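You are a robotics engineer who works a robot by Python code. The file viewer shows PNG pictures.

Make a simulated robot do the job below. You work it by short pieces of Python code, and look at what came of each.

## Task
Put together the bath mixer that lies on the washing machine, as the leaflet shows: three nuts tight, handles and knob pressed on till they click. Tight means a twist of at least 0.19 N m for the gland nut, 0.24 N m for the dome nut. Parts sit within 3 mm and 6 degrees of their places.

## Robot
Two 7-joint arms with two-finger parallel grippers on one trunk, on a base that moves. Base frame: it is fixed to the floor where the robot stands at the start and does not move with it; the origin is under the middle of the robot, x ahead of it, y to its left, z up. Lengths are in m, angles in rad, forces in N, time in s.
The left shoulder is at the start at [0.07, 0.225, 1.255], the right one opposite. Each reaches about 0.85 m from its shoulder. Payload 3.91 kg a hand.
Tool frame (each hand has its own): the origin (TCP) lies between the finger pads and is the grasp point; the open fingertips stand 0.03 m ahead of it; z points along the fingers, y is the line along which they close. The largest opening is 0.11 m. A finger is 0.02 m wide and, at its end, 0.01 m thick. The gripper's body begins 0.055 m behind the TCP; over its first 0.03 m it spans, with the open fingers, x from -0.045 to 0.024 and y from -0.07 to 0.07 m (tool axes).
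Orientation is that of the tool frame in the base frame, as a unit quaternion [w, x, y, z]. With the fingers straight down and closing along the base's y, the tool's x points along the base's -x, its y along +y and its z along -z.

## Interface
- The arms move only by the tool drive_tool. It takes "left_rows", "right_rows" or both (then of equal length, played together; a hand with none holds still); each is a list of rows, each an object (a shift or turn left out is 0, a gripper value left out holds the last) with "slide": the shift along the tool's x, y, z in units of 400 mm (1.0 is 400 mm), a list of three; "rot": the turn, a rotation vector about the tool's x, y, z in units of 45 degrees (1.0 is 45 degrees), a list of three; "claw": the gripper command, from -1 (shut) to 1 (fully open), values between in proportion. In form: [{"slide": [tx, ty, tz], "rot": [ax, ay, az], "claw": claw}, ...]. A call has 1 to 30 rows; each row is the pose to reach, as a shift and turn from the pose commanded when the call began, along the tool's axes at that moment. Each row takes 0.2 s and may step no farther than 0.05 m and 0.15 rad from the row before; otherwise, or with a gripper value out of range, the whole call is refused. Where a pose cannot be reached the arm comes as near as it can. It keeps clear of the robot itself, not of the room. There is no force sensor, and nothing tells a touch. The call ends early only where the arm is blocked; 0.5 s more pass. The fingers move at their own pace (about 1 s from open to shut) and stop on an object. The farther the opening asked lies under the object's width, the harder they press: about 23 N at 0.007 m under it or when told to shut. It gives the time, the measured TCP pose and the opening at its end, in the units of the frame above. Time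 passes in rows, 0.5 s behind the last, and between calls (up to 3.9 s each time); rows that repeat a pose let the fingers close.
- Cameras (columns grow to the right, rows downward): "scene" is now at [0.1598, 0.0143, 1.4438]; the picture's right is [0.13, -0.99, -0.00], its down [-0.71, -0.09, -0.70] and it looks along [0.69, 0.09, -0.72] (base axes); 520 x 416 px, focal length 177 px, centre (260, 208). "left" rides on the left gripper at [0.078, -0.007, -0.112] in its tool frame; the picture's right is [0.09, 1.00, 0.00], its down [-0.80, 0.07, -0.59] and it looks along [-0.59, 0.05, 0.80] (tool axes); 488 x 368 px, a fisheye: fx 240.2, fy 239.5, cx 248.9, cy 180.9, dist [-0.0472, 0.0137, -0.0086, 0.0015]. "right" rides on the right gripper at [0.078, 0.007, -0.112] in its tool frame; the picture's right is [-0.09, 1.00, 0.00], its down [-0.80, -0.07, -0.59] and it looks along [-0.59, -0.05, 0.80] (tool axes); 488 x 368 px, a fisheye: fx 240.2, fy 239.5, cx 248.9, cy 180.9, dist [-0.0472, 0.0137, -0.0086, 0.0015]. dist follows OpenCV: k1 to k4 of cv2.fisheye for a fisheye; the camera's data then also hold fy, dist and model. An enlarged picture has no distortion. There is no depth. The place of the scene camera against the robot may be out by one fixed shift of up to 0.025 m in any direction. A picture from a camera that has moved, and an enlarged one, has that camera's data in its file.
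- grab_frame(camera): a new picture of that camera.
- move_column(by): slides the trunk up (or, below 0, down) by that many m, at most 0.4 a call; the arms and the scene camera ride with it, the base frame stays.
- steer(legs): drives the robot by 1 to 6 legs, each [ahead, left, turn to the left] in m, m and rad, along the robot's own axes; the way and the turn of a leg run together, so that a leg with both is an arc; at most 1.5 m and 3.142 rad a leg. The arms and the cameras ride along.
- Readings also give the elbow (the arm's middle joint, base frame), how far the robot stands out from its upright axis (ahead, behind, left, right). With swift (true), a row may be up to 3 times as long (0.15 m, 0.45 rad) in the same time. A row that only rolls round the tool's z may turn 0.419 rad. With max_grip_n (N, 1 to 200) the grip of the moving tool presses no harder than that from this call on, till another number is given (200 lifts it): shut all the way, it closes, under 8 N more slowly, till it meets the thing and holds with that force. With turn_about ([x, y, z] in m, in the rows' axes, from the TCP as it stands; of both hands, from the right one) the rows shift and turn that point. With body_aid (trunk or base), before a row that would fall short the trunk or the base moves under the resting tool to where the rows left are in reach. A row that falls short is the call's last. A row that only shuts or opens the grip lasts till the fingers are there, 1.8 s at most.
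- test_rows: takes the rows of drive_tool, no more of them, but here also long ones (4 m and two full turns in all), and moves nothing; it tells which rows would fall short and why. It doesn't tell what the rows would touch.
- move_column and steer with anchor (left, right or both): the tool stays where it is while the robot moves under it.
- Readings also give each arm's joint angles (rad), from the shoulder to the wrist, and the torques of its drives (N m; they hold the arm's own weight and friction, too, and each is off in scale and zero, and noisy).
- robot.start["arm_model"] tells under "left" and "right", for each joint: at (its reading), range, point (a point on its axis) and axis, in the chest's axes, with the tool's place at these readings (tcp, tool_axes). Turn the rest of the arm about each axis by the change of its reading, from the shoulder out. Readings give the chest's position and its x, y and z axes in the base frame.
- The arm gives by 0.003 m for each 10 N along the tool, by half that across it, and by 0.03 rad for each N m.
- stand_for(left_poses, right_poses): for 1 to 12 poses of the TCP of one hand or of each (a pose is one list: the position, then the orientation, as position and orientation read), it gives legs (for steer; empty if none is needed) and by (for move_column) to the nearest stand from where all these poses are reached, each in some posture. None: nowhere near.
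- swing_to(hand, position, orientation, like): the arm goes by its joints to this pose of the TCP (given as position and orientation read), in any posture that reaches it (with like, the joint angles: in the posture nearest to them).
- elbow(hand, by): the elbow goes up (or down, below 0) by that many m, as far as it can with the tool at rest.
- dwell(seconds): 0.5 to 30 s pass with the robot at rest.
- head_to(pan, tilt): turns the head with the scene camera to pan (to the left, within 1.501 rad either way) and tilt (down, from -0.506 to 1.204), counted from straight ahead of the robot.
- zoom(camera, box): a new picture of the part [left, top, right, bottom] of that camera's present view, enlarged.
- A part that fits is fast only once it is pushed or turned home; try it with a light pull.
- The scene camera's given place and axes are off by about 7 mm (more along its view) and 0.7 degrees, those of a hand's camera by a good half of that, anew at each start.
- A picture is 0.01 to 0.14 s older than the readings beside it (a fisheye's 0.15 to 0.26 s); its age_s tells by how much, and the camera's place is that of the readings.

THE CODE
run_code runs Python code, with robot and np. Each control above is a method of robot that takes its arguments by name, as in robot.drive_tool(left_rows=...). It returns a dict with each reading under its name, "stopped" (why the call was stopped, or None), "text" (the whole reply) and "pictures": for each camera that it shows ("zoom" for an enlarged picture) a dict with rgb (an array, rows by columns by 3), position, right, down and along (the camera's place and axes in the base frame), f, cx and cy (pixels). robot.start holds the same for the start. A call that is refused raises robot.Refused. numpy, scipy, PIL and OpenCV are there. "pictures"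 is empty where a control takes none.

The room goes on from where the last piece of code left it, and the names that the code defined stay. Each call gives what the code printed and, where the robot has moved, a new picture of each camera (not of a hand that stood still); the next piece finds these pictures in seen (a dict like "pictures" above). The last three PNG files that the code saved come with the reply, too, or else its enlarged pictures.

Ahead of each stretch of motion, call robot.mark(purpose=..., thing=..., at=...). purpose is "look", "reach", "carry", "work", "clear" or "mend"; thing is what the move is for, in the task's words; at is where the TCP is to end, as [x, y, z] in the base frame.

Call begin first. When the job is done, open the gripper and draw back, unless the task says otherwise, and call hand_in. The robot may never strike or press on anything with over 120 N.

Request:
begin()

```text
The code runs in /workdir/runs/start0.
time_s: 0.0
left_position: [0.5183, 0.2758, 1.1973]
left_orientation: [0.0, 0.0, 1.0, 0.0]
left_width: 0.1098
left_joint angles: [2.505, 0.588, -2.37, 1.511, -1.463, 0.738, 2.224]
left_joint torques: [21.41, -2.34, 7.46, -5.06, 0.01, -0.09, -0.18]
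left_elbow: [0.234, 0.3808, 1.4545]
right_position: [0.5421, -0.1691, 1.1884]
right_orientation: [0.0, 0.0, 1.0, 0.0]
right_width: 0.1101
right_joint angles: [2.347, 0.384, -2.176, 1.401, -1.461, 0.735, 2.405]
right_joint torques: [17.17, 0.37, 6.25, -5.34, -0.02, -0.13, 0.08]
right_elbow: [0.2794, -0.3179, 1.443]
trunk travel left (down, up): [-0.75, 0.19]
robot x, y, heading: [0.0023, 0.0011, 0.004]
stands out: [0.593, 0.265, 0.462, 0.402]
chest position: [0.006, -0.0, 1.2541]
chest axes: [[1.0, 0.0, -0.0045], [0.0, 1.0, -0.0005], [0.0045, 0.0005, 1.0]]
head pan, tilt: [0.131, 0.794]
at 0 s; pictures: scene, right, left
```

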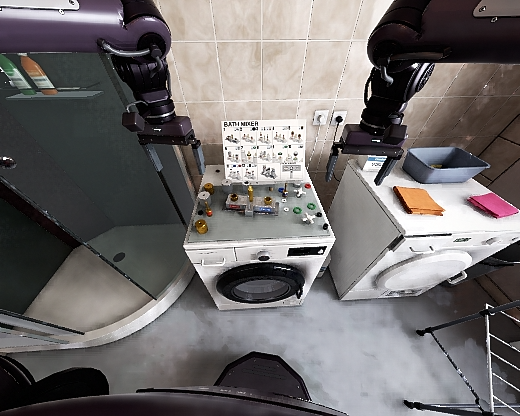

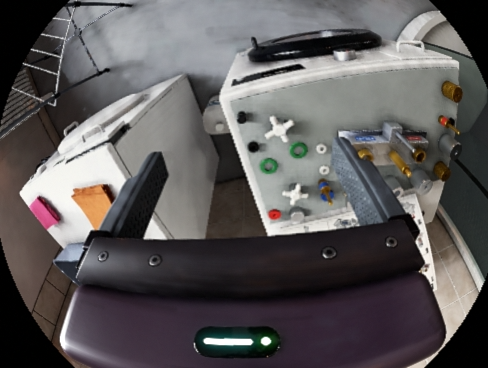

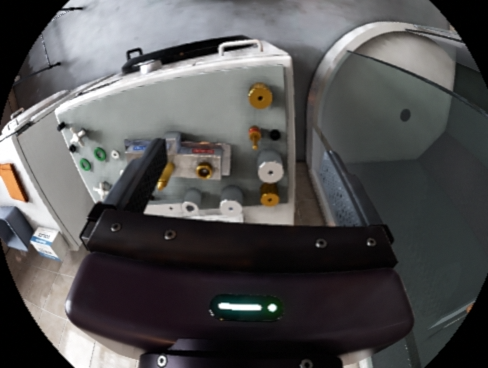

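```python
from PIL import Image
import json
def save(p,name):
    Image.fromarray(np.asarray(p['rgb']).astype(np.uint8)).save(name)
r=robot.zoom(camera='scene',box=[218,115,312,185]); zl=r['pictures']['zoom']; save(zl,'leaf.png'); print(zl['rgb'].shape,{k:v for k,v in zl.items() if k!='rgb'})
r=robot.zoom(camera='scene',box=[180,170,340,250]); zp=r['pictures']['zoom']; save(zp,'parts.png'); print(zp['rgb'].shape)
print({k:v for k,v in robot.start.items() if k not in ('pictures','text')})
```

```text
(416, 520, 3) {'position': array([0.1598, 0.0143, 1.4438]), 'right': array([ 1.306e-01, -9.914e-01, -1.000e-04]), 'down': array([-0.7101, -0.0935, -0.6979]), 'along': array([ 0.6919,  0.0913, -0.7162]), 'f': 980.0, 'cx': 232.3, 'cy': 528.9, 'age_s': 0.122}
(416, 520, 3)
{'stopped': None, 'time_s': 0.0, 'left_position': [0.5183, 0.2758, 1.1973], 'left_orientation': [0.0, 0.0, 1.0, 0.0], 'left_width': 0.1098, 'left_joint angles': [2.505, 0.588, -2.37, 1.511, -1.463, 0.738, 2.224], 'left_joint torques': [21.41, -2.34, 7.46, -5.06, 0.01, -0.09, -0.18], 'left_elbow': [0.234, 0.3808, 1.4545], 'right_position': [0.5421, -0.1691, 1.1884], 'right_orientation': [0.0, 0.0, 1.0, 0.0], 'right_width': 0.1101, 'right_joint angles': [2.347, 0.384, -2.176, 1.401, -1.461, 0.735, 2.405], 'right_joint torques': [17.17, 0.37, 6.25, -5.34, -0.02, -0.13, 0.08], 'right_elbow': [0.2794, -0.3179, 1.443], 'trunk travel left (down, up)': [-0.75, 0.19], 'robot x, y, heading': [0.0023, 0.0011, 0.004], 'stands out': [0.593, 0.265, 0.462, 0.402], 'chest position': [0.006, -0.0, 1.2541], 'chest axes': [[1.0, 0.0, -0.0045], [0.0, 1.0, -0.0005], [0.0045, 0.0005, 1.0]], 'head pan, tilt': [0.131, 0.794], 'arm_model': {'left': {'at': [2.50367, 0.58765, -2.36946, 1.51233, -1.46311, 0.73775, 2.22425], 'range': [[-1.15192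, 2.96706], [-0.40143, 2.56563], [-2.56563, 2.56563], [0.03491, 2.51327], [-1.46608, 1.46608], [-2.00713, 2.00713], [-3.00197, 3.00197]], 'point': [[0.0644, 0.1544, 0.0006], [0.0644, 0.2244, 0.0006], [0.1087, 0.2743, 0.061], [0.2283, 0.379, 0.1997], [0.4748, 0.2348, 0.1924], [0.506, 0.2749, 0.1371], [0.5064, 0.2749, 0.0821]], 'axis': [[0.0, -1.0, -0.0005], [-0.806, -0.0003, 0.5919], [-0.4926, -0.554, -0.6711], [0.3273, 0.5966, -0.7328], [-0.4446, -0.5871, -0.6765], [-0.7938, 0.6082, -0.0061], [-0.0081, -0.0005, 1.0]], 'slides': [False, False, False, False, False, False, False], 'tcp': [0.5075, 0.275, -0.0529], 'tool_axes': [[-1.0, 0.0003, -0.0081], [0.0003, 1.0, 0.0005], [0.0081, 0.0005, -1.0]]}, 'right': {'at': [2.34712, 0.38432, -2.17677, 1.4015, -1.46154, 0.73461, 2.40576], 'range': [[-1.15192, 2.96706], [-0.40143, 2.56563], [-2.56563, 2.56563], [0.03491, 2.51327], [-1.46608, 1.46608], [-2.00713, 2.00713], [-3.00197, 3.00197]], 'point': [[0.0644, -0.1556, 0.0004], [0.0644, -0.2256, 0.0004], [0.1237, -0.2594, 0.0591], [0.2744, -0.3229, 0.1923], [0.491, -0.1368, 0.1845], [0.5287, -0.1705, 0.1292], [0.5291, -0.1705, 0.0742]], 'axis': [[0.0, -1.0, -0.0005], [0.7039, 0.0003, -0.7103], [0.6585, -0.3752, 0.6524], [-0.4269, 0.5277, 0.7344], [0.5447, -0.4982, 0.6746], [0.6709, 0.7415, 0.0058], [0.0082, 0.0004, -1.0]], 'slides': [False, False, False, False, False, False, False], 'tcp': [0.5303, -0.1704, -0.0608], 'tool_axes': [[-1.0, -0.0003, -0.0082], [-0.0003, 1.0, 0.0004], [0.0082, 0.0004, -1.0]]}}}
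at 0 s; pictures: leaf.png, parts.png
```

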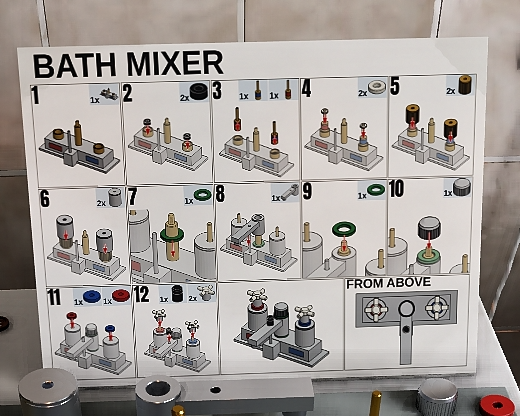

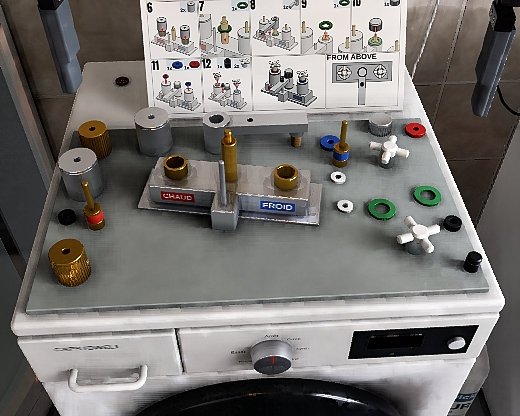

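```python
def zoomsave(cam,box,name,scale=2):
    r=robot.zoom(camera=cam,box=box); z=r['pictures']['zoom']
    im=Image.fromarray(np.asarray(z['rgb']).astype(np.uint8))
    if scale!=1: im=im.resize((int(im.width*scale),int(im.height*scale)),Image.LANCZOS)
    im.save(name); return z
z1=zoomsave('scene',[220,126,270,166],'l1.png')
z2=zoomsave('scene',[260,124,310,164],'l2.png')
z3=zoomsave('scene',[222,146,272,186],'l3.png')
print(z1['f'])
```

```text
1842.4
at 0 s; pictures: l1.png, l2.png, l3.png
```

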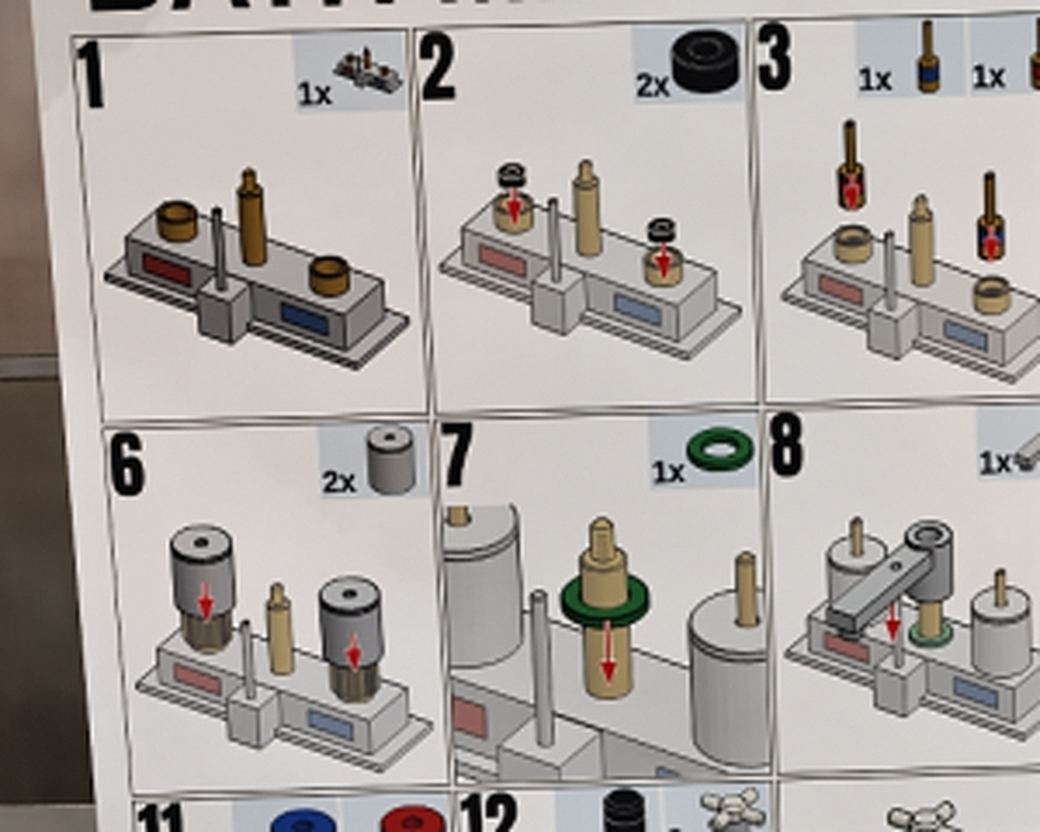

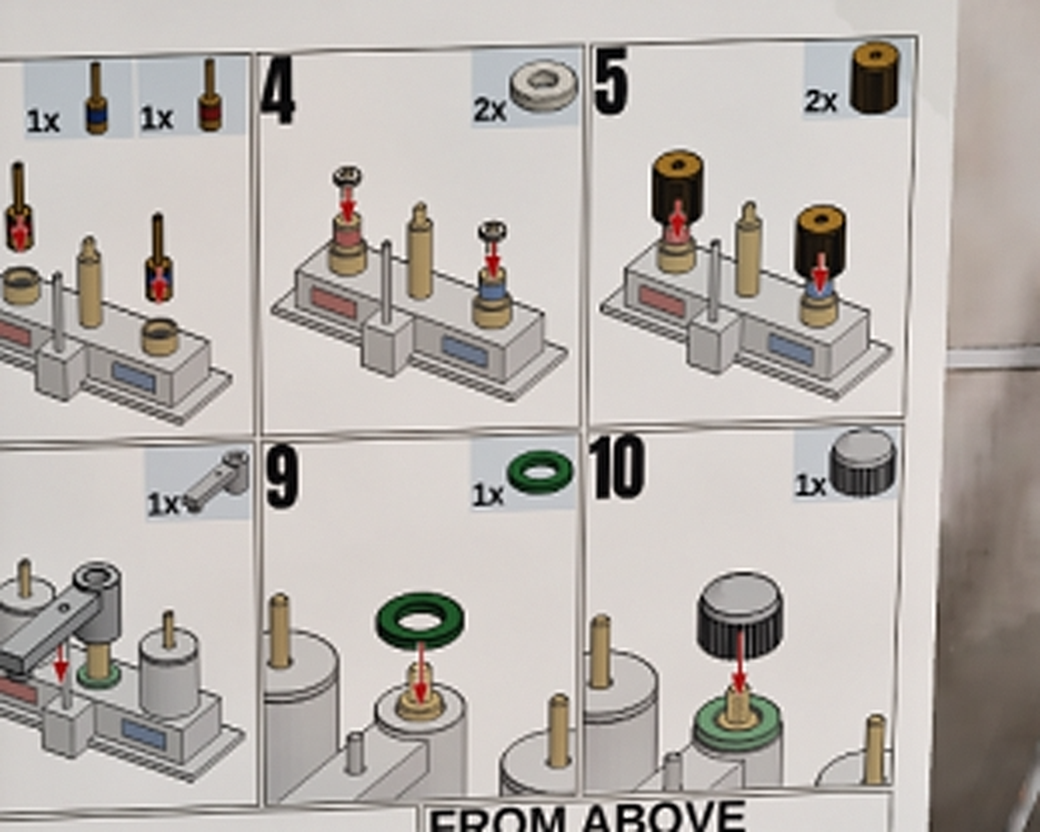

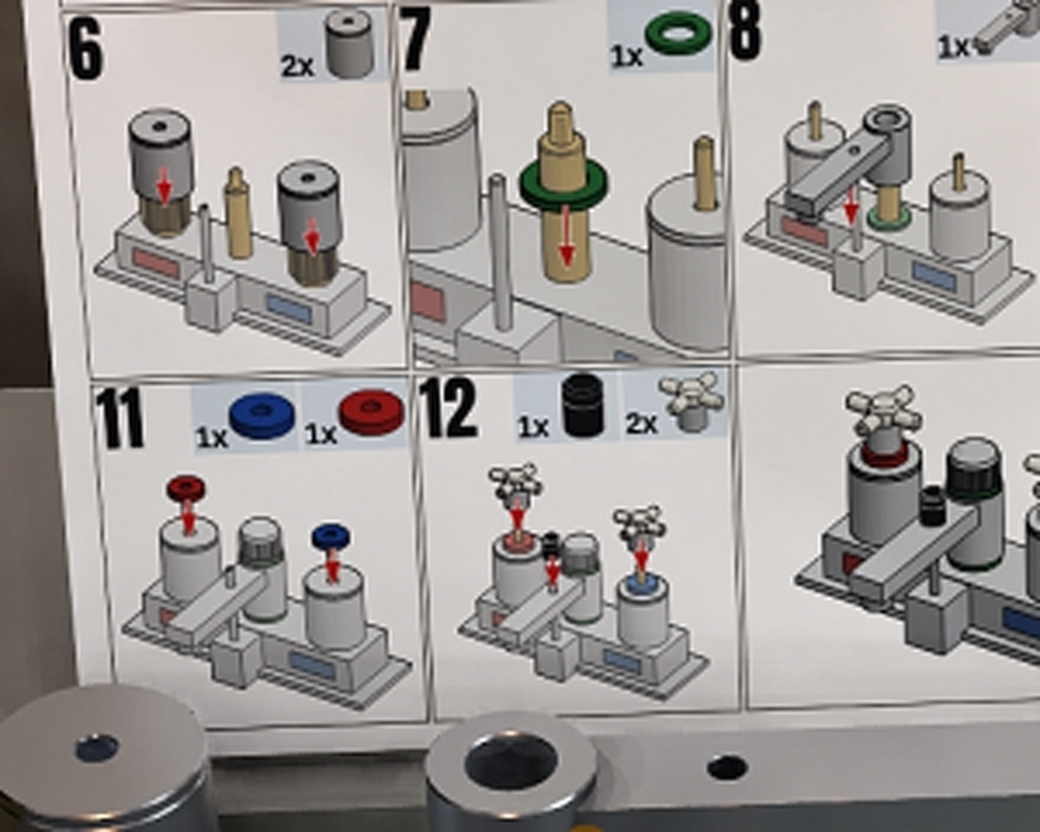

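```python
z4=zoomsave('scene',[258,146,308,186],'l4.png')
z5=zoomsave('scene',[188,180,258,236],'p1.png')
z6=zoomsave('scene',[260,178,330,234],'p2.png')
```

```text
at 0 s; pictures: l4.png, p1.png, p2.png
```

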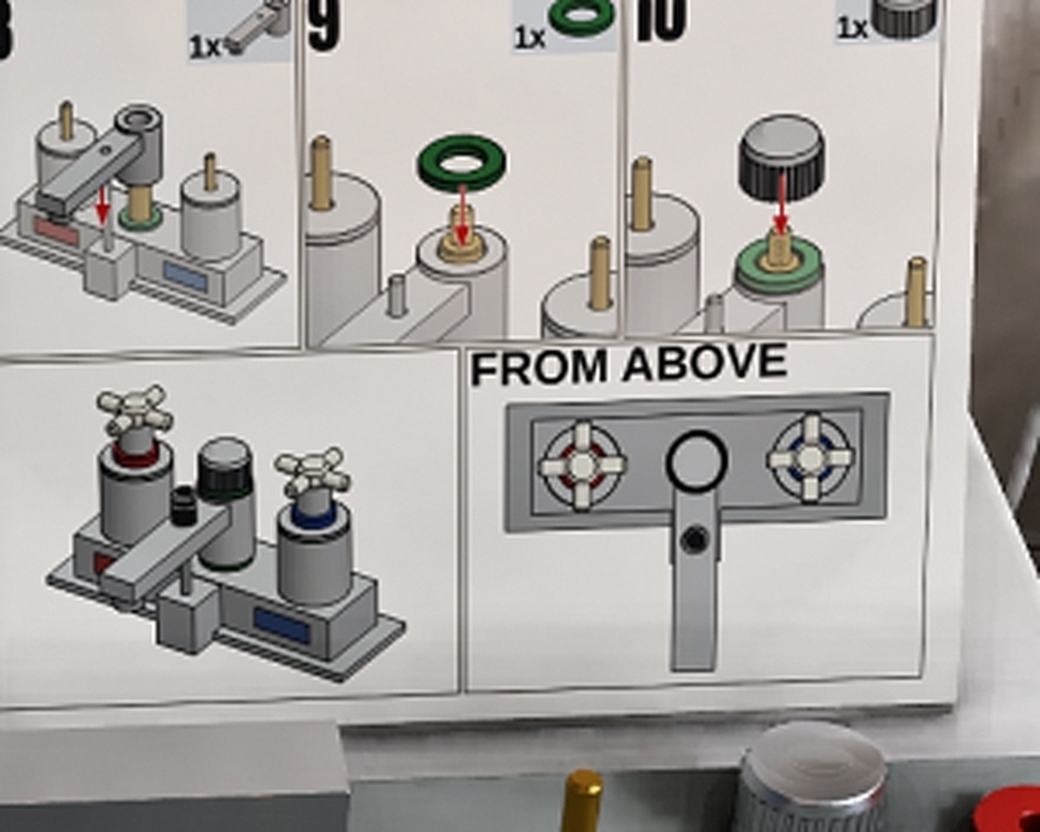

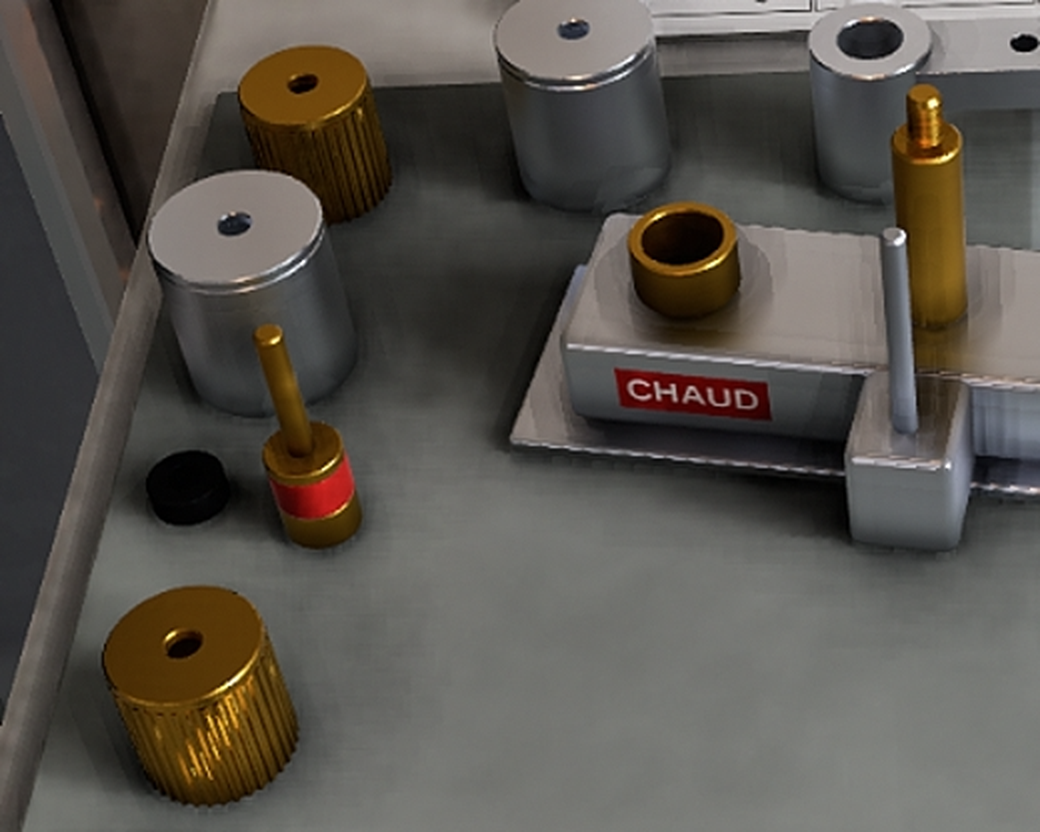

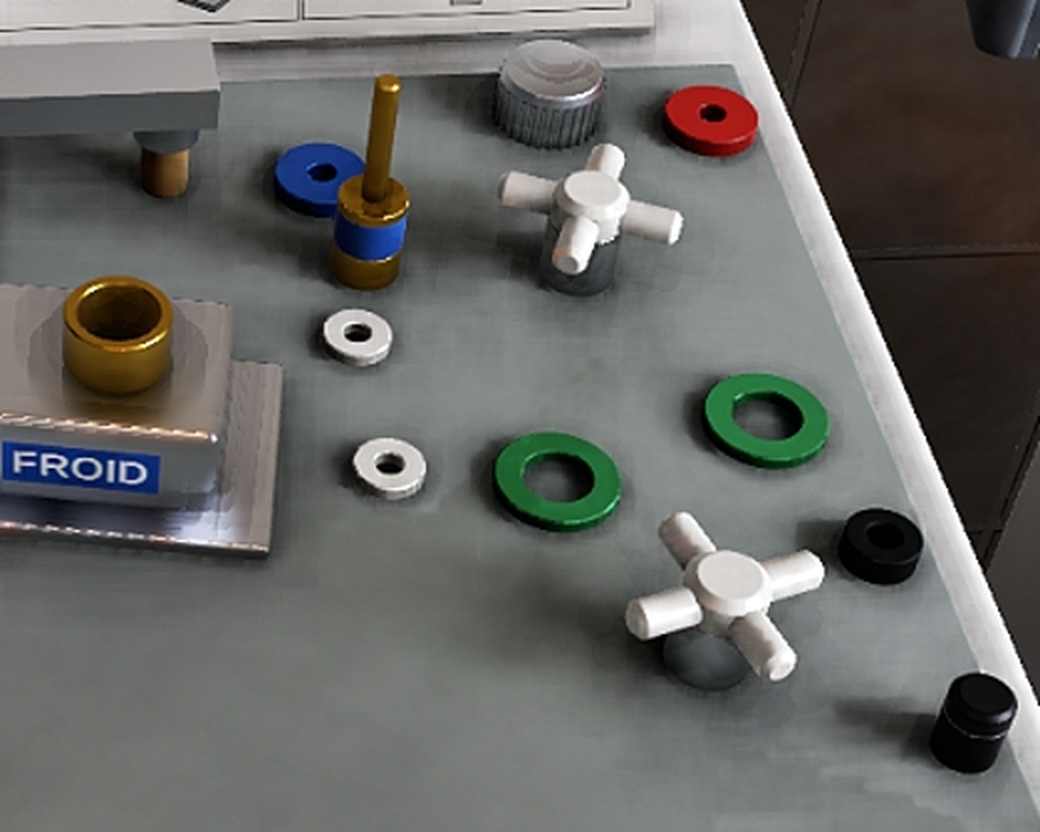

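```python
S0=robot.start['pictures']
for k in S0: print(k,{a:b for a,b in S0[k].items() if a!='rgb'})
zr1=zoomsave('right',[220,90,380,235],'r1.png')
zr2=zoomsave('right',[330,70,480,210],'r2.png')
zl1=zoomsave('left',[140,70,310,225],'l1.png')
for z in (zr1,zr2,zl1): print(z['rgb'].shape,{a:b for a,b in z.items() if a!='rgb'})
```

```text
scene {'position': array([0.1598, 0.0143, 1.4438]), 'right': array([ 1.306e-01, -9.914e-01, -1.000e-04]), 'down': array([-0.7101, -0.0935, -0.6979]), 'along': array([ 0.6919,  0.0913, -0.7162]), 'f': 177.2, 'cx': 260.0, 'cy': 208.0, 'age_s': 0.122}
right {'position': array([ 0.463 , -0.1627,  1.3009]), 'right': array([ 8.780e-02,  9.961e-01, -7.000e-04]), 'down': array([ 0.8018, -0.0702,  0.5934]), 'along': array([ 0.5911, -0.0526, -0.8049]), 'f': 240.2, 'cx': 248.9, 'cy': 180.9, 'fy': 239.5, 'dist': array([-0.0472,  0.0137, -0.0086,  0.0015]), 'model': 'fisheye', 'age_s': 0.205}
left {'position': array([0.4403, 0.2684, 1.3088]), 'right': array([-0.0874,  0.9961, -0.0011]), 'down': array([0.8011, 0.071 , 0.5943]), 'along': array([ 0.5921,  0.0511, -0.8042]), 'f': 240.2, 'cx': 248.9, 'cy': 180.9, 'fy': 239.5, 'dist': array([-0.0472,  0.0137, -0.0086,  0.0015]), 'model': 'fisheye', 'age_s': 0.171}
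(488, 488, 3) {'position': array([ 0.463 , -0.1627,  1.3009]), 'right': array([ 8.780e-02,  9.961e-01, -7.000e-04]), 'down': array([ 0.8018, -0.0702,  0.5934]), 'along': array([ 0.5911, -0.0526, -0.8049]), 'f': 618.1, 'cx': 79.0, 'cy': 305.0, 'age_s': 0.205}
(488, 488, 3) {'position': array([ 0.463 , -0.1627,  1.3009]), 'right': array([ 8.780e-02,  9.961e-01, -7.000e-04]), 'down': array([ 0.8018, -0.0702,  0.5934]), 'along': array([ 0.5911, -0.0526, -0.8049]), 'f': 208.1, 'cx': 41.5, 'cy': 446.1, 'age_s': 0.205}
(488, 488, 3) {'position': array([0.4403, 0.2684, 1.3088]), 'right': array([-0.0874,  0.9961, -0.0011]), 'down': array([0.8011, 0.071 , 0.5943]), 'along': array([ 0.5921,  0.0511, -0.8042]), 'f': 588.6, 'cx': 319.7, 'cy': 347.3, 'age_s': 0.171}
at 0 s; pictures: r1.png, r2.png, l1.png
```

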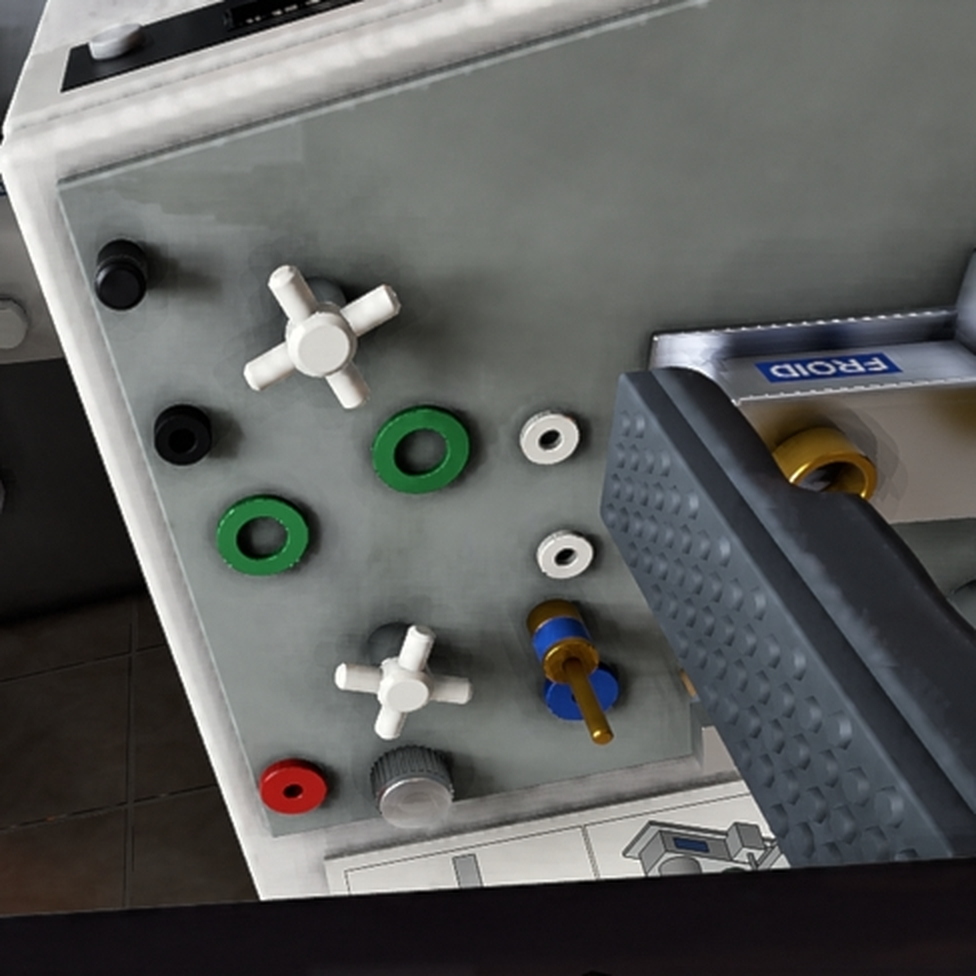

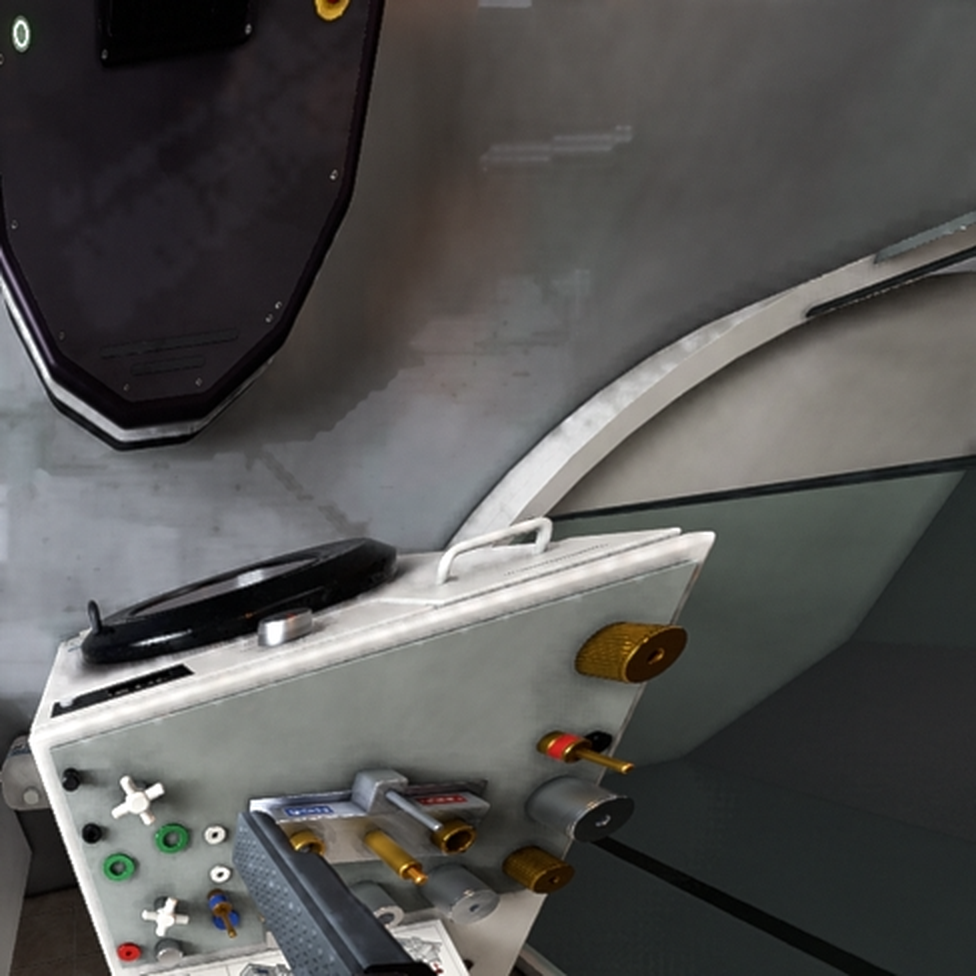

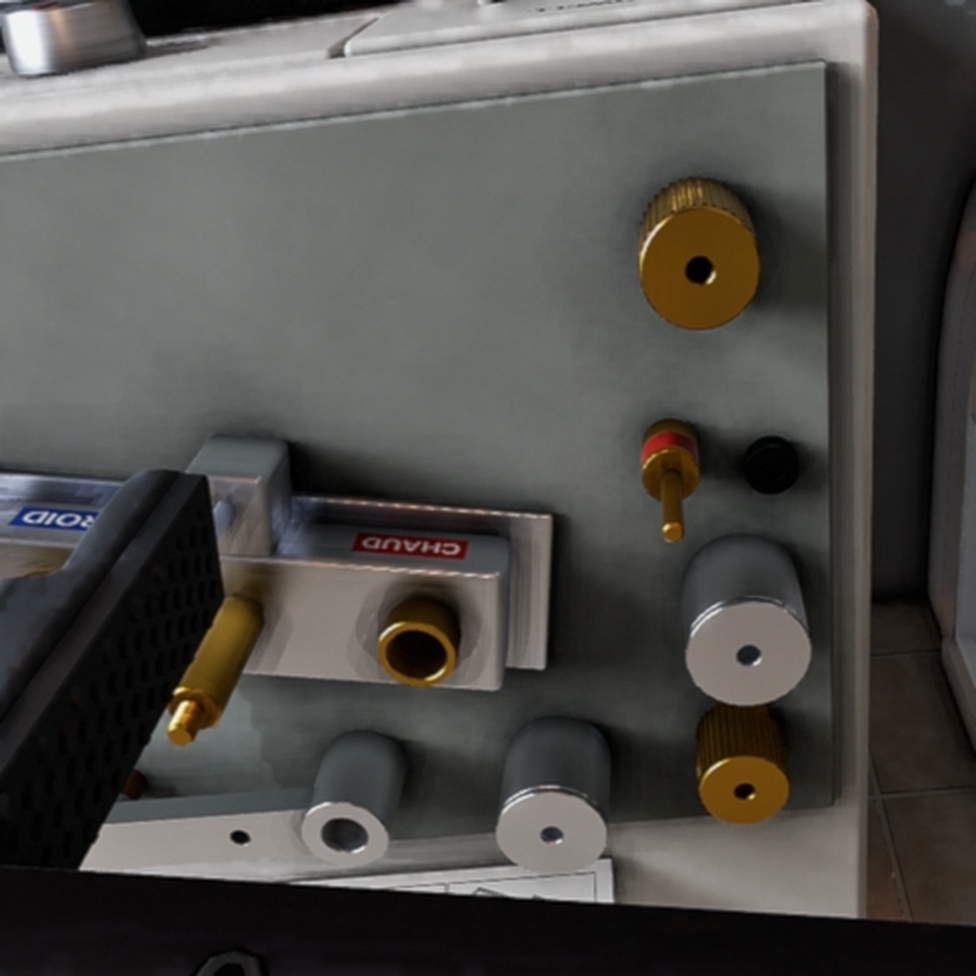

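```python
from scipy.optimize import least_squares
from scipy.spatial.transform import Rotation as Rot
np.set_printoptions(precision=4,suppress=True,linewidth=160)
def ray(z,u,v,s=2):
    u=(u+0.5)/s; v=(v+0.5)/s
    d=z['along']+z['right']*(u-z['cx'])/z['f']+z['down']*(v-z['cy'])/z['f']
    return np.array(z['position'],float),d/np.linalg.norm(d)
def tri(rays):
    A=np.zeros((3,3));b=np.zeros(3)
    for o,d in rays:
        M=np.eye(3)-np.outer(d,d);A+=M;b+=M@o
    p=np.linalg.solve(A,b)
    return p,[float(np.linalg.norm(np.cross(p-o,d))) for o,d in rays]
obs0={
'nutA':[(z5,183,643),(zl1,700,270),(zr2,656,655)],
'spR':[(z5,268,333),(zl1,672,532),(zr2,629,768)],
'bwL':[(z5,188,479),(zl1,771,468)],
'shr1':[(z5,234,223),(zl1,749,655),(zr2,603,820)],
'nutB':[(z5,303,83),(zl1,744,791),(zr2,554,877)],
'shr2':[(z5,573,29),(zl1,552,834),(zr2,476,908)],
'spout':[(z5,869,39),(zl1,344,833)],
'spouth':[(z5,1024,43),(zl1,240,837)],
'hot':[(z5,684,236),(zl1,418,651),(zr2,458,838)],
'post':[(z5,924,93),(zl1,181,735),(zr2,421,879)],
'discR':[(z6,712,113),(zr1,293,791)],
'dome':[(z6,552,68),(zr1,414,799)],
'spB':[(z6,387,81),(zr1,602,736)],
'h2':[(z6,594,189),(zr1,405,692)],
'ww2':[(z6,357,331),(zr1,565,557)],
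'ww1':[(z6,389,462),(zr1,550,438)],
'g1':[(z6,558,476),(zr1,421,452)],
'g2':[(z6,767,414),(zr1,262,537)],
'bwR':[(z6,884,535),(zr1,183,439)],
'h1':[(z6,730,575),(zr1,322,346)],
'knob':[(z6,980,696),(zr1,120,287)],
}
for k,o in obs0.items():
    p,e=tri([ray(*a) for a in o]); print(k,p,np.round(e,4))
```

```text
nutA [0.5533 0.2964 0.918 ] [0.003  0.0023 0.0047]
spR [0.6333 0.2948 0.9516] [0.0034 0.0016 0.0036]
bwL [0.6394 0.3362 0.885 ] [0.0017 0.0017]
shr1 [0.696  0.3319 0.9311] [0.0037 0.0016 0.0034]
nutB [0.7759 0.3419 0.918 ] [0.0044 0.002  0.0049]
shr2 [0.8006 0.2594 0.9298] [0.0038 0.0021 0.0021]
spout [0.8167 0.1669 0.9233] [0.0032 0.0032]
spouth [0.8281 0.1183 0.9181] [0.0029 0.0029]
hot [0.708  0.202  0.9283] [0.0057 0.0026 0.0047]
post [0.7104 0.1289 0.9874] [0.0052 0.0024 0.0036]
discR [ 0.8839 -0.1341  0.8839] [0.003 0.003]
dome [ 0.8828 -0.079   0.8967] [0.0042 0.0042]
spB [ 0.7981 -0.0202  0.9513] [0.0034 0.0034]
h2 [ 0.8024 -0.0884  0.913 ] [0.0035 0.0035]
ww2 [ 0.7618 -0.0196  0.8823] [0.0034 0.0034]
ww1 [ 0.7049 -0.0313  0.8839] [0.0037 0.0037]
g1 [ 0.706  -0.0804  0.8842] [0.0032 0.0032]
g2 [ 0.7384 -0.1427  0.8859] [0.0033 0.0033]
bwR [ 0.6877 -0.1706  0.892 ] [0.0032 0.0032]
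h1 [ 0.6442 -0.1206  0.9158] [0.0036 0.0036]
knob [ 0.6223 -0.1866  0.9032] [0.0035 0.0035]
at 0 s; pictures: none, as the robot has not moved
```

```python
def hitz(r,z):
    o,d=r; return o+d*(z-o[2])/d[2]
# leaflet corners
print('leaf BR',tri([ray(z6,653,27),ray(zr1,324,858)]))
print('leaf BL',tri([ray(zl,49,395,1),ray(zl1,612,859)]))
# mat corners
print('mat FR',tri([ray(zp,505,309,1),ray(zr1,58,183)]))
print('mat BR',tri([ray(z6,733,66),ray(zr1,272,835)]))
print('mat FL',tri([ray(zp,24,312,1),ray(zl1,826,62),ray(zr2,697,563)]))
print('mat BL',tri([ray(z5,222,94),ray(zl1,833,805)]))
for z in (0.0,0.1,0.2,0.3):
    print(z,'base front',hitz(ray(S0['scene'],258,352,1),z),hitz(ray(zr2,150,445),z))
Q=[0,0,1,0]
P=lambda x,y,z:[x,y,z]+Q
print(robot.stand_for(right_poses=[P(0.884,-0.134,0.91),P(0.883,-0.079,0.91),P(0.62,-0.187,0.91),P(0.71,0.05,0.95),P(0.71,0.2,1.05)],left_poses=[P(0.553,0.296,0.92),P(0.80,0.26,0.93),P(0.82,0.15,0.93),P(0.71,0.05,1.05)])['text'])
print(robot.stand_for(right_poses=[P(0.71,0.05,0.95)],left_poses=[P(0.71,0.2,0.95)])['text'])
zb=zoomsave('scene',[170,210,370,400],'b.png')
```

```text
leaf BR (array([ 0.9446, -0.1188,  0.8727]), [0.0033542413258299446, 0.003354241325829761])
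leaf BL (array([0.8952, 0.2928, 0.8453]), [0.000624132643180149, 0.0006241326431801986])
mat FR (array([ 0.5913, -0.2187,  0.8583]), [0.010577165338048184, 0.010577165338048138])
mat BR (array([ 0.9209, -0.1447,  0.8765]), [0.0029968905050064515, 0.002996890505006601])
mat FL (array([0.4955, 0.3347, 0.8724]), [0.001270013715717964, 0.0022966694659415613, 0.0033020311296820333])
mat BL (array([0.8234, 0.3967, 0.8728]), [0.002426898341745182, 0.0024268983417449447])
0.0 base front [0.2853 0.0406 0.    ] [0.2327 0.0036 0.    ]
0.1 base front [0.2766 0.0388 0.1   ] [ 0.2504 -0.0092  0.1   ]
0.2 base front [0.2679 0.037  0.2   ] [ 0.2681 -0.022   0.2   ]
0.3 base front [0.2592 0.0352 0.3   ] [ 0.2858 -0.0348  0.3   ]
legs: None
by: None
legs: [[0.15, 0.075, 0.0]]
by: -0.1
at 0 s; pictures: scene, b.png
```

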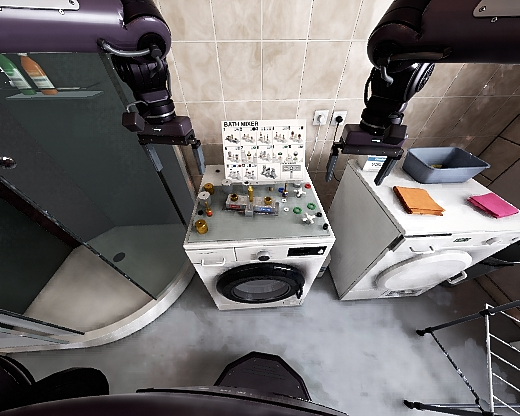

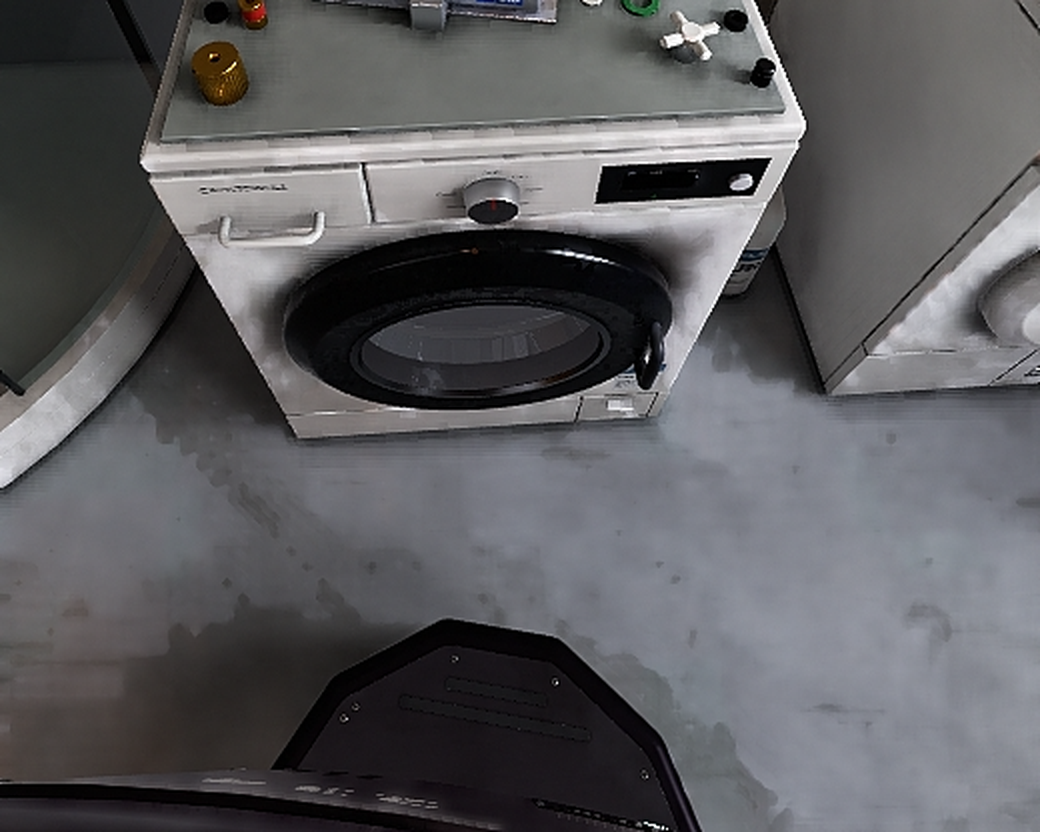

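```python
for n,(u,v) in dict(FL=(297,438),FR=(657,420)).items(): print(n,hitz(ray(zb,u,v),0.0))
for n,(u,v) in dict(TL=(143,165),TR=(806,130)).items(): print(n,hitz(ray(zb,u,v),0.86))
print('door handle',tri([ray(zb,655,350),ray(zr2,93,605)]))
print('dial',tri([ray(zb,492,207),ray(zr2,286,613)]))
for z in (0.2,0.25,0.3,0.35): print('door bottom',hitz(ray(zb,470,408),z))
for z in (0.3,0.4,0.5,0.6,0.7): print('door edge r',hitz(ray(zr2,350,540),z))
for p in [(0,485),(100,400),(190,270)]: print('shower',hitz(ray(zb,*p),0.0))
AM=robot.start['arm_model']
def fk(hand,q):
    m=AM[hand]; R=np.eye(3); t=np.zeros(3); pts=[];axs=[]
    for i in range(7):
        a=np.array(m['axis'][i]);a=a/np.linalg.norm(a);p=np.array(m['point'][i])
        pts.append(R@p+t);axs.append(R@a)
        Ri=Rot.from_rotvec(a*(q[i]-m['at'][i])).as_matrix()
        t=R@(p-Ri@p)+t; R=R@Ri
    return R@np.array(m['tcp'])+t, R@np.array(m['tool_axes']).T, np.array(pts),np.array(axs)
def ik(hand,p,Rt,q0,w=1e-3,margin=0.03):
    rg=np.array(AM[hand]['range']); lo=rg[:,0]+margin; hi=rg[:,1]-margin
    q0=np.clip(q0,lo+1e-4,hi-1e-4)
    def f(q):
        pp,RR,_,_=fk(hand,q)
        return np.r_[pp-p,0.3*Rot.from_matrix(RR@Rt.T).as_rotvec(),w*(q-q0)]
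    s=least_squares(f,q0,bounds=(lo,hi),xtol=1e-6,ftol=1e-8,max_nfev=80)
    return s.x,np.linalg.norm(s.fun[:6])
print(fk('left',AM['left']['at'])[:2])
print(fk('left',np.zeros(7)))
```

```text
FL [0.4856 0.3573 0.    ]
FR [ 0.5913 -0.2373  0.    ]
TL [0.4784 0.3456 0.86  ]
TR [ 0.5899 -0.2268  0.86  ]
door handle (array([ 0.4909, -0.1448,  0.5607]), [0.005955825563579738, 0.005955825563579707])
dial (array([0.5063, 0.0418, 0.8013]), [0.0050406477479808705, 0.005040647747981023])
door bottom [0.5119 0.0693 0.2   ]
door bottom [0.4977 0.0671 0.25  ]
door bottom [0.4836 0.0649 0.3   ]
door bottom [0.4694 0.0627 0.35  ]
door edge r [0.44   0.3328 0.3   ]
door edge r [0.4423 0.2833 0.4   ]
door edge r [0.4446 0.2338 0.5   ]
door edge r [0.4469 0.1843 0.6   ]
door edge r [0.4492 0.1348 0.7   ]
shower [0.358  0.8099 0.    ]
shower [0.498  0.7094 0.    ]
shower [0.7391 0.6452 0.    ]
(array([ 0.5075,  0.275 , -0.0529]), array([[-1.    ,  0.0003,  0.0081],
       [ 0.0003,  1.    ,  0.0005],
       [-0.0081,  0.0005, -1.    ]]))
(array([ 0.0683,  0.2249, -0.8494]), array([[-1.    , -0.0001,  0.0044],
       [-0.0001,  1.    ,  0.0004],
       [-0.0044,  0.0004, -1.    ]]), array([[ 0.0644,  0.1544,  0.0006],
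       [ 0.0644,  0.2244,  0.0007],
       [ 0.0648,  0.2245, -0.0893],
       [ 0.0858,  0.2246, -0.2993],
       [ 0.0671,  0.2247, -0.5843],
       [ 0.0674,  0.2248, -0.6594],
       [ 0.0677,  0.2248, -0.7144]]), array([[ 0.    , -1.    , -0.0005],
       [ 1.    , -0.    ,  0.0045],
       [-0.0045, -0.0004,  1.    ],
       [ 0.0001, -1.    , -0.0004],
       [ 1.    ,  0.0001,  0.0044],
       [ 0.0001, -1.    , -0.0004],
       [-0.0044, -0.0004,  1.    ]]))
at 0 s; pictures: none, as the robot has not moved
```

```python
def Rz(a): return Rot.from_rotvec([0,0,a]).as_matrix()
R0=np.diag([-1.,1.,-1.])
def Rtool(yaw,tilt=0.0):
    # yaw about base z; tilt>0: fingers lean away from the camera side
    return Rz(yaw)@R0@Rot.from_rotvec([0,-tilt,0]).as_matrix()
poses={'left':dict(nutA=(0.553,0.296,0.925),bwL=(0.639,0.336,0.905),nutB=(0.776,0.342,0.925),shr2=(0.80,0.26,0.94),spout=(0.83,0.11,0.93),hot=(0.708,0.202,0.955),hotH=(0.708,0.202,1.08),cold=(0.712,0.055,0.955),coldH=(0.712,0.055,1.08)),
'right':dict(discR=(0.884,-0.134,0.905),dome=(0.883,-0.079,0.91),knob=(0.622,-0.187,0.91),hot=(0.708,0.202,0.97),hotH=(0.708,0.202,1.08),cold=(0.712,0.055,0.955),coldH=(0.712,0.055,1.08),post=(0.71,0.129,0.945))}
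for d,s,dz in [(0.35,0.02,0),(0.35,0.02,-0.06),(0.35,0.02,-0.1),(0.335,0.03,-0.06)]:
    th=0.175; c=np.array([0.538,0.06,0])+Rz(th)@np.array([-d,s,0])
    print('---',d,s,dz,c)
    for h in poses:
        for k,p in poses[h].items():
            pl=Rz(-th)@(np.array(p)-c)-np.array([0.006,0,1.2541+dz])
            q,e=ik(h,pl,Rtool(0),np.array(AM[h]['at']))
            print(h,k,np.round(q,2),round(e,4),np.round(fk(h,q)[2][3],2))
# leaflet lean
cs=[(17,49),(486,37),(476,373),(49,395)]
def f(x):
    R=Rot.from_rotvec(x[3:6]).as_matrix(); W=0.42;H=x[6]
    pts=[x[:3]+R@np.array(a) for a in [(0,0,H),(0,-W,H),(0,-W,0),(0,0,0)]]
    return np.concatenate([np.cross(p-ray(zl,*c,1)[0],ray(zl,*c,1)[1]) for p,c in zip(pts,cs)])
s=least_squares(f,[0.89,0.29,0.87,0,0.2,0.1,0.3]);R=Rot.from_rotvec(s.x[3:6]).as_matrix()
print(s.x,s.cost,[s.x[:3]+R@np.array(a) for a in [(0,0,s.x[6]),(0,-.42,s.x[6]),(0,-.42,0),(0,0,0)]])
```

```text
--- 0.35 0.02 0 [0.1899 0.0188 0.    ]
left nutA [ 2.04  0.74 -2.4   2.06 -0.98  0.09  2.77] 0.0 [0.28 0.42 0.09]
left bwL [ 1.91  0.63 -2.38  1.67 -0.95  0.22  2.57] 0.0 [0.31 0.39 0.07]
left nutB [ 1.75  0.25 -2.4   0.93 -1.    0.59  2.36] 0.0 [0.36 0.28 0.04]
left shr2 [ 1.74  0.04 -2.4   0.8  -1.03  0.67  2.46] 0.0 [0.36 0.22 0.04]
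left spout [ 1.58 -0.37 -2.54  0.39 -1.03  0.86  2.6 ] 0.0153 [ 0.34  0.1  -0.01]
left hot [ 1.88  0.25 -2.2   1.42 -1.06  0.38  2.74] 0.0 [0.35 0.28 0.08]
left hotH [ 2.13  0.26 -2.15  1.44 -1.22  0.59  2.7 ] 0.0 [0.32 0.28 0.15]
left cold [ 1.81 -0.13 -2.12  1.17 -1.12  0.44  2.91] 0.0 [0.35 0.17 0.06]
left coldH [ 2.06 -0.11 -2.05  1.2  -1.26  0.65  2.86] 0.0 [0.33 0.17 0.13]
right discR [ 1.65  0.21 -2.52  0.69 -0.93  0.74  2.26] 0.0 [ 0.36 -0.28  0.01]
right dome [ 1.63  0.09 -2.54  0.61 -0.94  0.78  2.33] 0.0 [ 0.36 -0.24  0.  ]
right knob [ 2.06  0.97 -2.49  2.08 -1.01  0.02  2.55] 0.0 [ 0.23 -0.47  0.07]
right hot [ 1.79 -0.3  -2.16  0.89 -1.17  0.57  2.82] 0.0 [ 0.34 -0.12  0.05]
right hotH [ 2.02 -0.31 -2.13  0.9  -1.29  0.76  2.76] 0.0 [ 0.32 -0.12  0.11]
right cold [ 1.86  0.2  -2.13  1.45 -1.11  0.34  2.82] 0.0 [ 0.35 -0.27  0.08]
right coldH [ 2.1   0.22 -2.06  1.48 -1.27  0.55  2.78] 0.0 [ 0.32 -0.27  0.14]
right post [ 1.79 -0.03 -2.11  1.21 -1.12  0.4   2.84] 0.0 [ 0.36 -0.2   0.06]
--- 0.35 0.02 -0.06 [0.1899 0.0188 0.    ]
left nutA [ 2.2   0.77 -2.36  2.12 -1.08  0.21  2.79] 0.0 [0.25 0.42 0.12]
left bwL [ 2.06  0.66 -2.36  1.73 -1.04  0.3   2.58] 0.0 [0.29 0.4  0.1 ]
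left nutB [ 1.88  0.26 -2.39  0.99 -1.08  0.64  2.34] 0.0 [0.35 0.29 0.08]
left shr2 [ 1.86  0.05 -2.39  0.86 -1.1   0.74  2.43] 0.0 [0.36 0.23 0.07]
left spout [ 1.71 -0.37 -2.54  0.44 -1.09  0.95  2.58] 0.0119 [0.34 0.1  0.02]
left hot [ 2.    0.26 -2.18  1.45 -1.14  0.48  2.73] 0.0 [0.34 0.29 0.11]
left hotH [ 2.23  0.23 -2.15  1.38 -1.31  0.71  2.63] 0.0 [0.3  0.28 0.18]
left cold [ 1.94 -0.11 -2.08  1.21 -1.18  0.53  2.9 ] 0.0 [0.34 0.17 0.1 ]
left coldH [ 2.18 -0.14 -2.05  1.13 -1.33  0.78  2.79] 0.0 [0.31 0.16 0.16]
right discR [ 1.79  0.24 -2.51  0.77 -1.02  0.76  2.22] 0.0 [ 0.36 -0.28  0.05]
right dome [ 1.77  0.11 -2.53  0.71 -1.02  0.82  2.31] 0.0 [ 0.36 -0.25  0.05]
right knob [ 2.23  1.02 -2.44  2.14 -1.16  0.13  2.57] 0.0 [ 0.21 -0.47  0.09]
right hot [ 1.92 -0.29 -2.13  0.92 -1.24  0.66  2.8 ] 0.0 [ 0.33 -0.12  0.09]
right hotH [ 2.15 -0.36 -2.21  0.83 -1.33  0.96  2.7 ] 0.0 [ 0.3  -0.1   0.14]
right cold [ 1.98  0.22 -2.09  1.49 -1.18  0.43  2.82] 0.0 [ 0.34 -0.27  0.11]
right coldH [ 2.2   0.2  -2.04  1.42 -1.36  0.66  2.71] 0.0 [ 0.31 -0.27  0.17]
right post [ 1.91 -0.01 -2.07  1.25 -1.19  0.48  2.84] 0.0 [ 0.35 -0.2   0.09]
--- 0.35 0.02 -0.1 [0.1899 0.0188 0.    ]
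left nutA [ 2.3   0.79 -2.33  2.14 -1.15  0.31  2.8 ] 0.0 [0.24 0.43 0.14]
left bwL [ 2.15  0.67 -2.35  1.76 -1.1   0.37  2.57] 0.0 [0.28 0.4  0.12]
left nutB [ 1.95  0.25 -2.4   1.   -1.13  0.7   2.31] 0.0 [0.34 0.29 0.1 ]
left shr2 [ 1.93  0.04 -2.41  0.86 -1.15  0.8   2.41] 0.0 [0.35 0.22 0.09]
left spout [ 1.79 -0.37 -2.54  0.48 -1.13  1.    2.57] 0.0123 [0.34 0.11 0.05]
left hot [ 2.08  0.26 -2.16  1.45 -1.19  0.54  2.72] 0.0 [0.33 0.29 0.14]
left hotH [ 2.3   0.19 -2.16  1.32 -1.38  0.8   2.56] 0.0 [0.29 0.26 0.19]
left cold [ 2.02 -0.11 -2.06  1.21 -1.23  0.6   2.88] 0.0 [0.34 0.17 0.12]
left coldH [ 2.26 -0.18 -2.09  1.05 -1.39  0.9   2.71] 0.0 [0.3  0.15 0.18]
right discR [ 1.87  0.24 -2.53  0.8  -1.08  0.81  2.2 ] 0.0 [ 0.35 -0.28  0.07]
right dome [ 1.85  0.11 -2.54  0.73 -1.08  0.86  2.28] 0.0 [ 0.36 -0.25  0.07]
right knob [ 2.32  1.04 -2.4   2.17 -1.25  0.21  2.58] 0.0 [ 0.19 -0.48  0.1 ]
right hot [ 2.   -0.3  -2.13  0.9  -1.28  0.74  2.77] 0.0 [ 0.32 -0.12  0.11]
right hotH [ 2.34 -0.37 -2.4   0.96 -0.97  1.2   2.97] 0.0011 [ 0.27 -0.1   0.18]
right cold [ 2.05  0.22 -2.07  1.49 -1.23  0.5   2.8 ] 0.0 [ 0.33 -0.28  0.13]
right coldH [ 2.28  0.17 -2.05  1.36 -1.42  0.75  2.64] 0.0 [ 0.3  -0.26  0.19]
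right post [ 1.98 -0.01 -2.05  1.25 -1.24  0.55  2.82] 0.0 [ 0.34 -0.21  0.11]
--- 0.335 0.03 -0.06 [0.2029 0.0312 0.    ]
left nutA [ 2.2   0.77 -2.35  2.17 -1.08  0.2   2.85] 0.0 [0.25 0.42 0.12]
left bwL [ 2.07  0.67 -2.36  1.8  -1.04  0.28  2.62] 0.0 [0.29 0.4  0.11]
left nutB [ 1.9   0.3  -2.36  1.1  -1.08  0.59  2.39] 0.0 [0.34 0.3  0.08]
left shr2 [ 1.88  0.09 -2.33  0.96 -1.12  0.66  2.47] 0.0 [0.35 0.24 0.08]
left spout [ 1.75 -0.37 -2.54  0.53 -1.04  0.95  2.67] 0.0053 [0.34 0.1  0.03]
left hot [ 2.01  0.27 -2.16  1.51 -1.14  0.46  2.79] 0.0 [0.33 0.29 0.12]
left hotH [ 2.24  0.24 -2.12  1.45 -1.31  0.69  2.69] 0.0 [0.3  0.28 0.18]
left cold [ 1.94 -0.11 -2.05  1.25 -1.18  0.52  2.95] 0.0 [0.34 0.17 0.1 ]
left coldH [ 2.19 -0.14 -2.01  1.18 -1.33  0.76  2.84] 0.0 [0.31 0.17 0.16]
right discR [ 1.82  0.32 -2.45  0.89 -1.05  0.67  2.21] 0.0 [ 0.35 -0.31  0.06]
right dome [ 1.8   0.21 -2.43  0.84 -1.07  0.7   2.28] 0.0 [ 0.36 -0.27  0.06]
right knob [ 2.26  1.09 -2.47  2.19 -1.19  0.1   2.55] 0.0 [ 0.19 -0.49  0.08]
right hot [ 1.93 -0.21 -2.07  1.06 -1.24  0.59  2.85] 0.0 [ 0.34 -0.15  0.09]
right hotH [ 2.15 -0.26 -2.08  0.96 -1.37  0.83  2.73] 0.0 [ 0.31 -0.13  0.15]
right cold [ 1.99  0.28 -2.09  1.58 -1.18  0.41  2.85] 0.0 [ 0.34 -0.29  0.11]
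right coldH [ 2.22  0.26 -2.02  1.52 -1.35  0.64  2.75] 0.0 [ 0.3  -0.29  0.17]
right post [ 1.92  0.05 -2.06  1.36 -1.19  0.44  2.88] 0.0 [ 0.35 -0.22  0.1 ]
[ 0.8792  0.2865  0.8589 -0.0494  0.5155  0.2249  0.3033] 2.3019250551891708e-08 [array([1.0257, 0.3178, 1.1226]), array([ 1.1205, -0.0914,  1.1186]), array([ 0.9739, -0.1227,  0.8549]), array([0.8792, 0.2865, 0.8589])]
at 0 s; pictures: none, as the robot has not moved
```

```python
robot.mark(purpose='reach',thing='bath mixer on the washing machine',at=[0.665,0.393,1.197])
r=robot.steer(legs=[[0.205,0.013,0.175]])
print(r['text'])
```

```text
time_s: 2.7
left_position: [0.6707, 0.39, 1.1963]
left_orientation: [0.0, -0.085, 0.996, -0.001]
left_width: 0.1098
left_joint angles: [2.503, 0.586, -2.368, 1.511, -1.464, 0.738, 2.224]
left_joint torques: [21.92, -1.99, 7.83, -4.71, -0.05, -0.14, -0.14]
left_elbow: [0.3731, 0.4475, 1.4542]
right_position: [0.7677, -0.0443, 1.1881]
right_orientation: [-0.001, -0.085, 0.996, -0.001]
right_width: 0.1101
right_joint angles: [2.347, 0.382, -2.178, 1.4, -1.463, 0.737, 2.403]
right_joint torques: [17.49, 1.04, 6.38, -5.46, -0.08, -0.24, 0.13]
right_elbow: [0.5356, -0.2391, 1.4465]
trunk travel left (down, up): [-0.75, 0.19]
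robot x, y, heading: [0.2075, 0.0335, 0.172]
stands out: [0.594, 0.265, 0.462, 0.402]
chest position: [0.2109, 0.0327, 1.2543]
chest axes: [[0.9856, 0.169, -0.0048], [-0.169, 0.9856, -0.0006], [0.0046, 0.0014, 1.0]]
head pan, tilt: [0.131, 0.794]
at 3 s; pictures: scene, right, left
```

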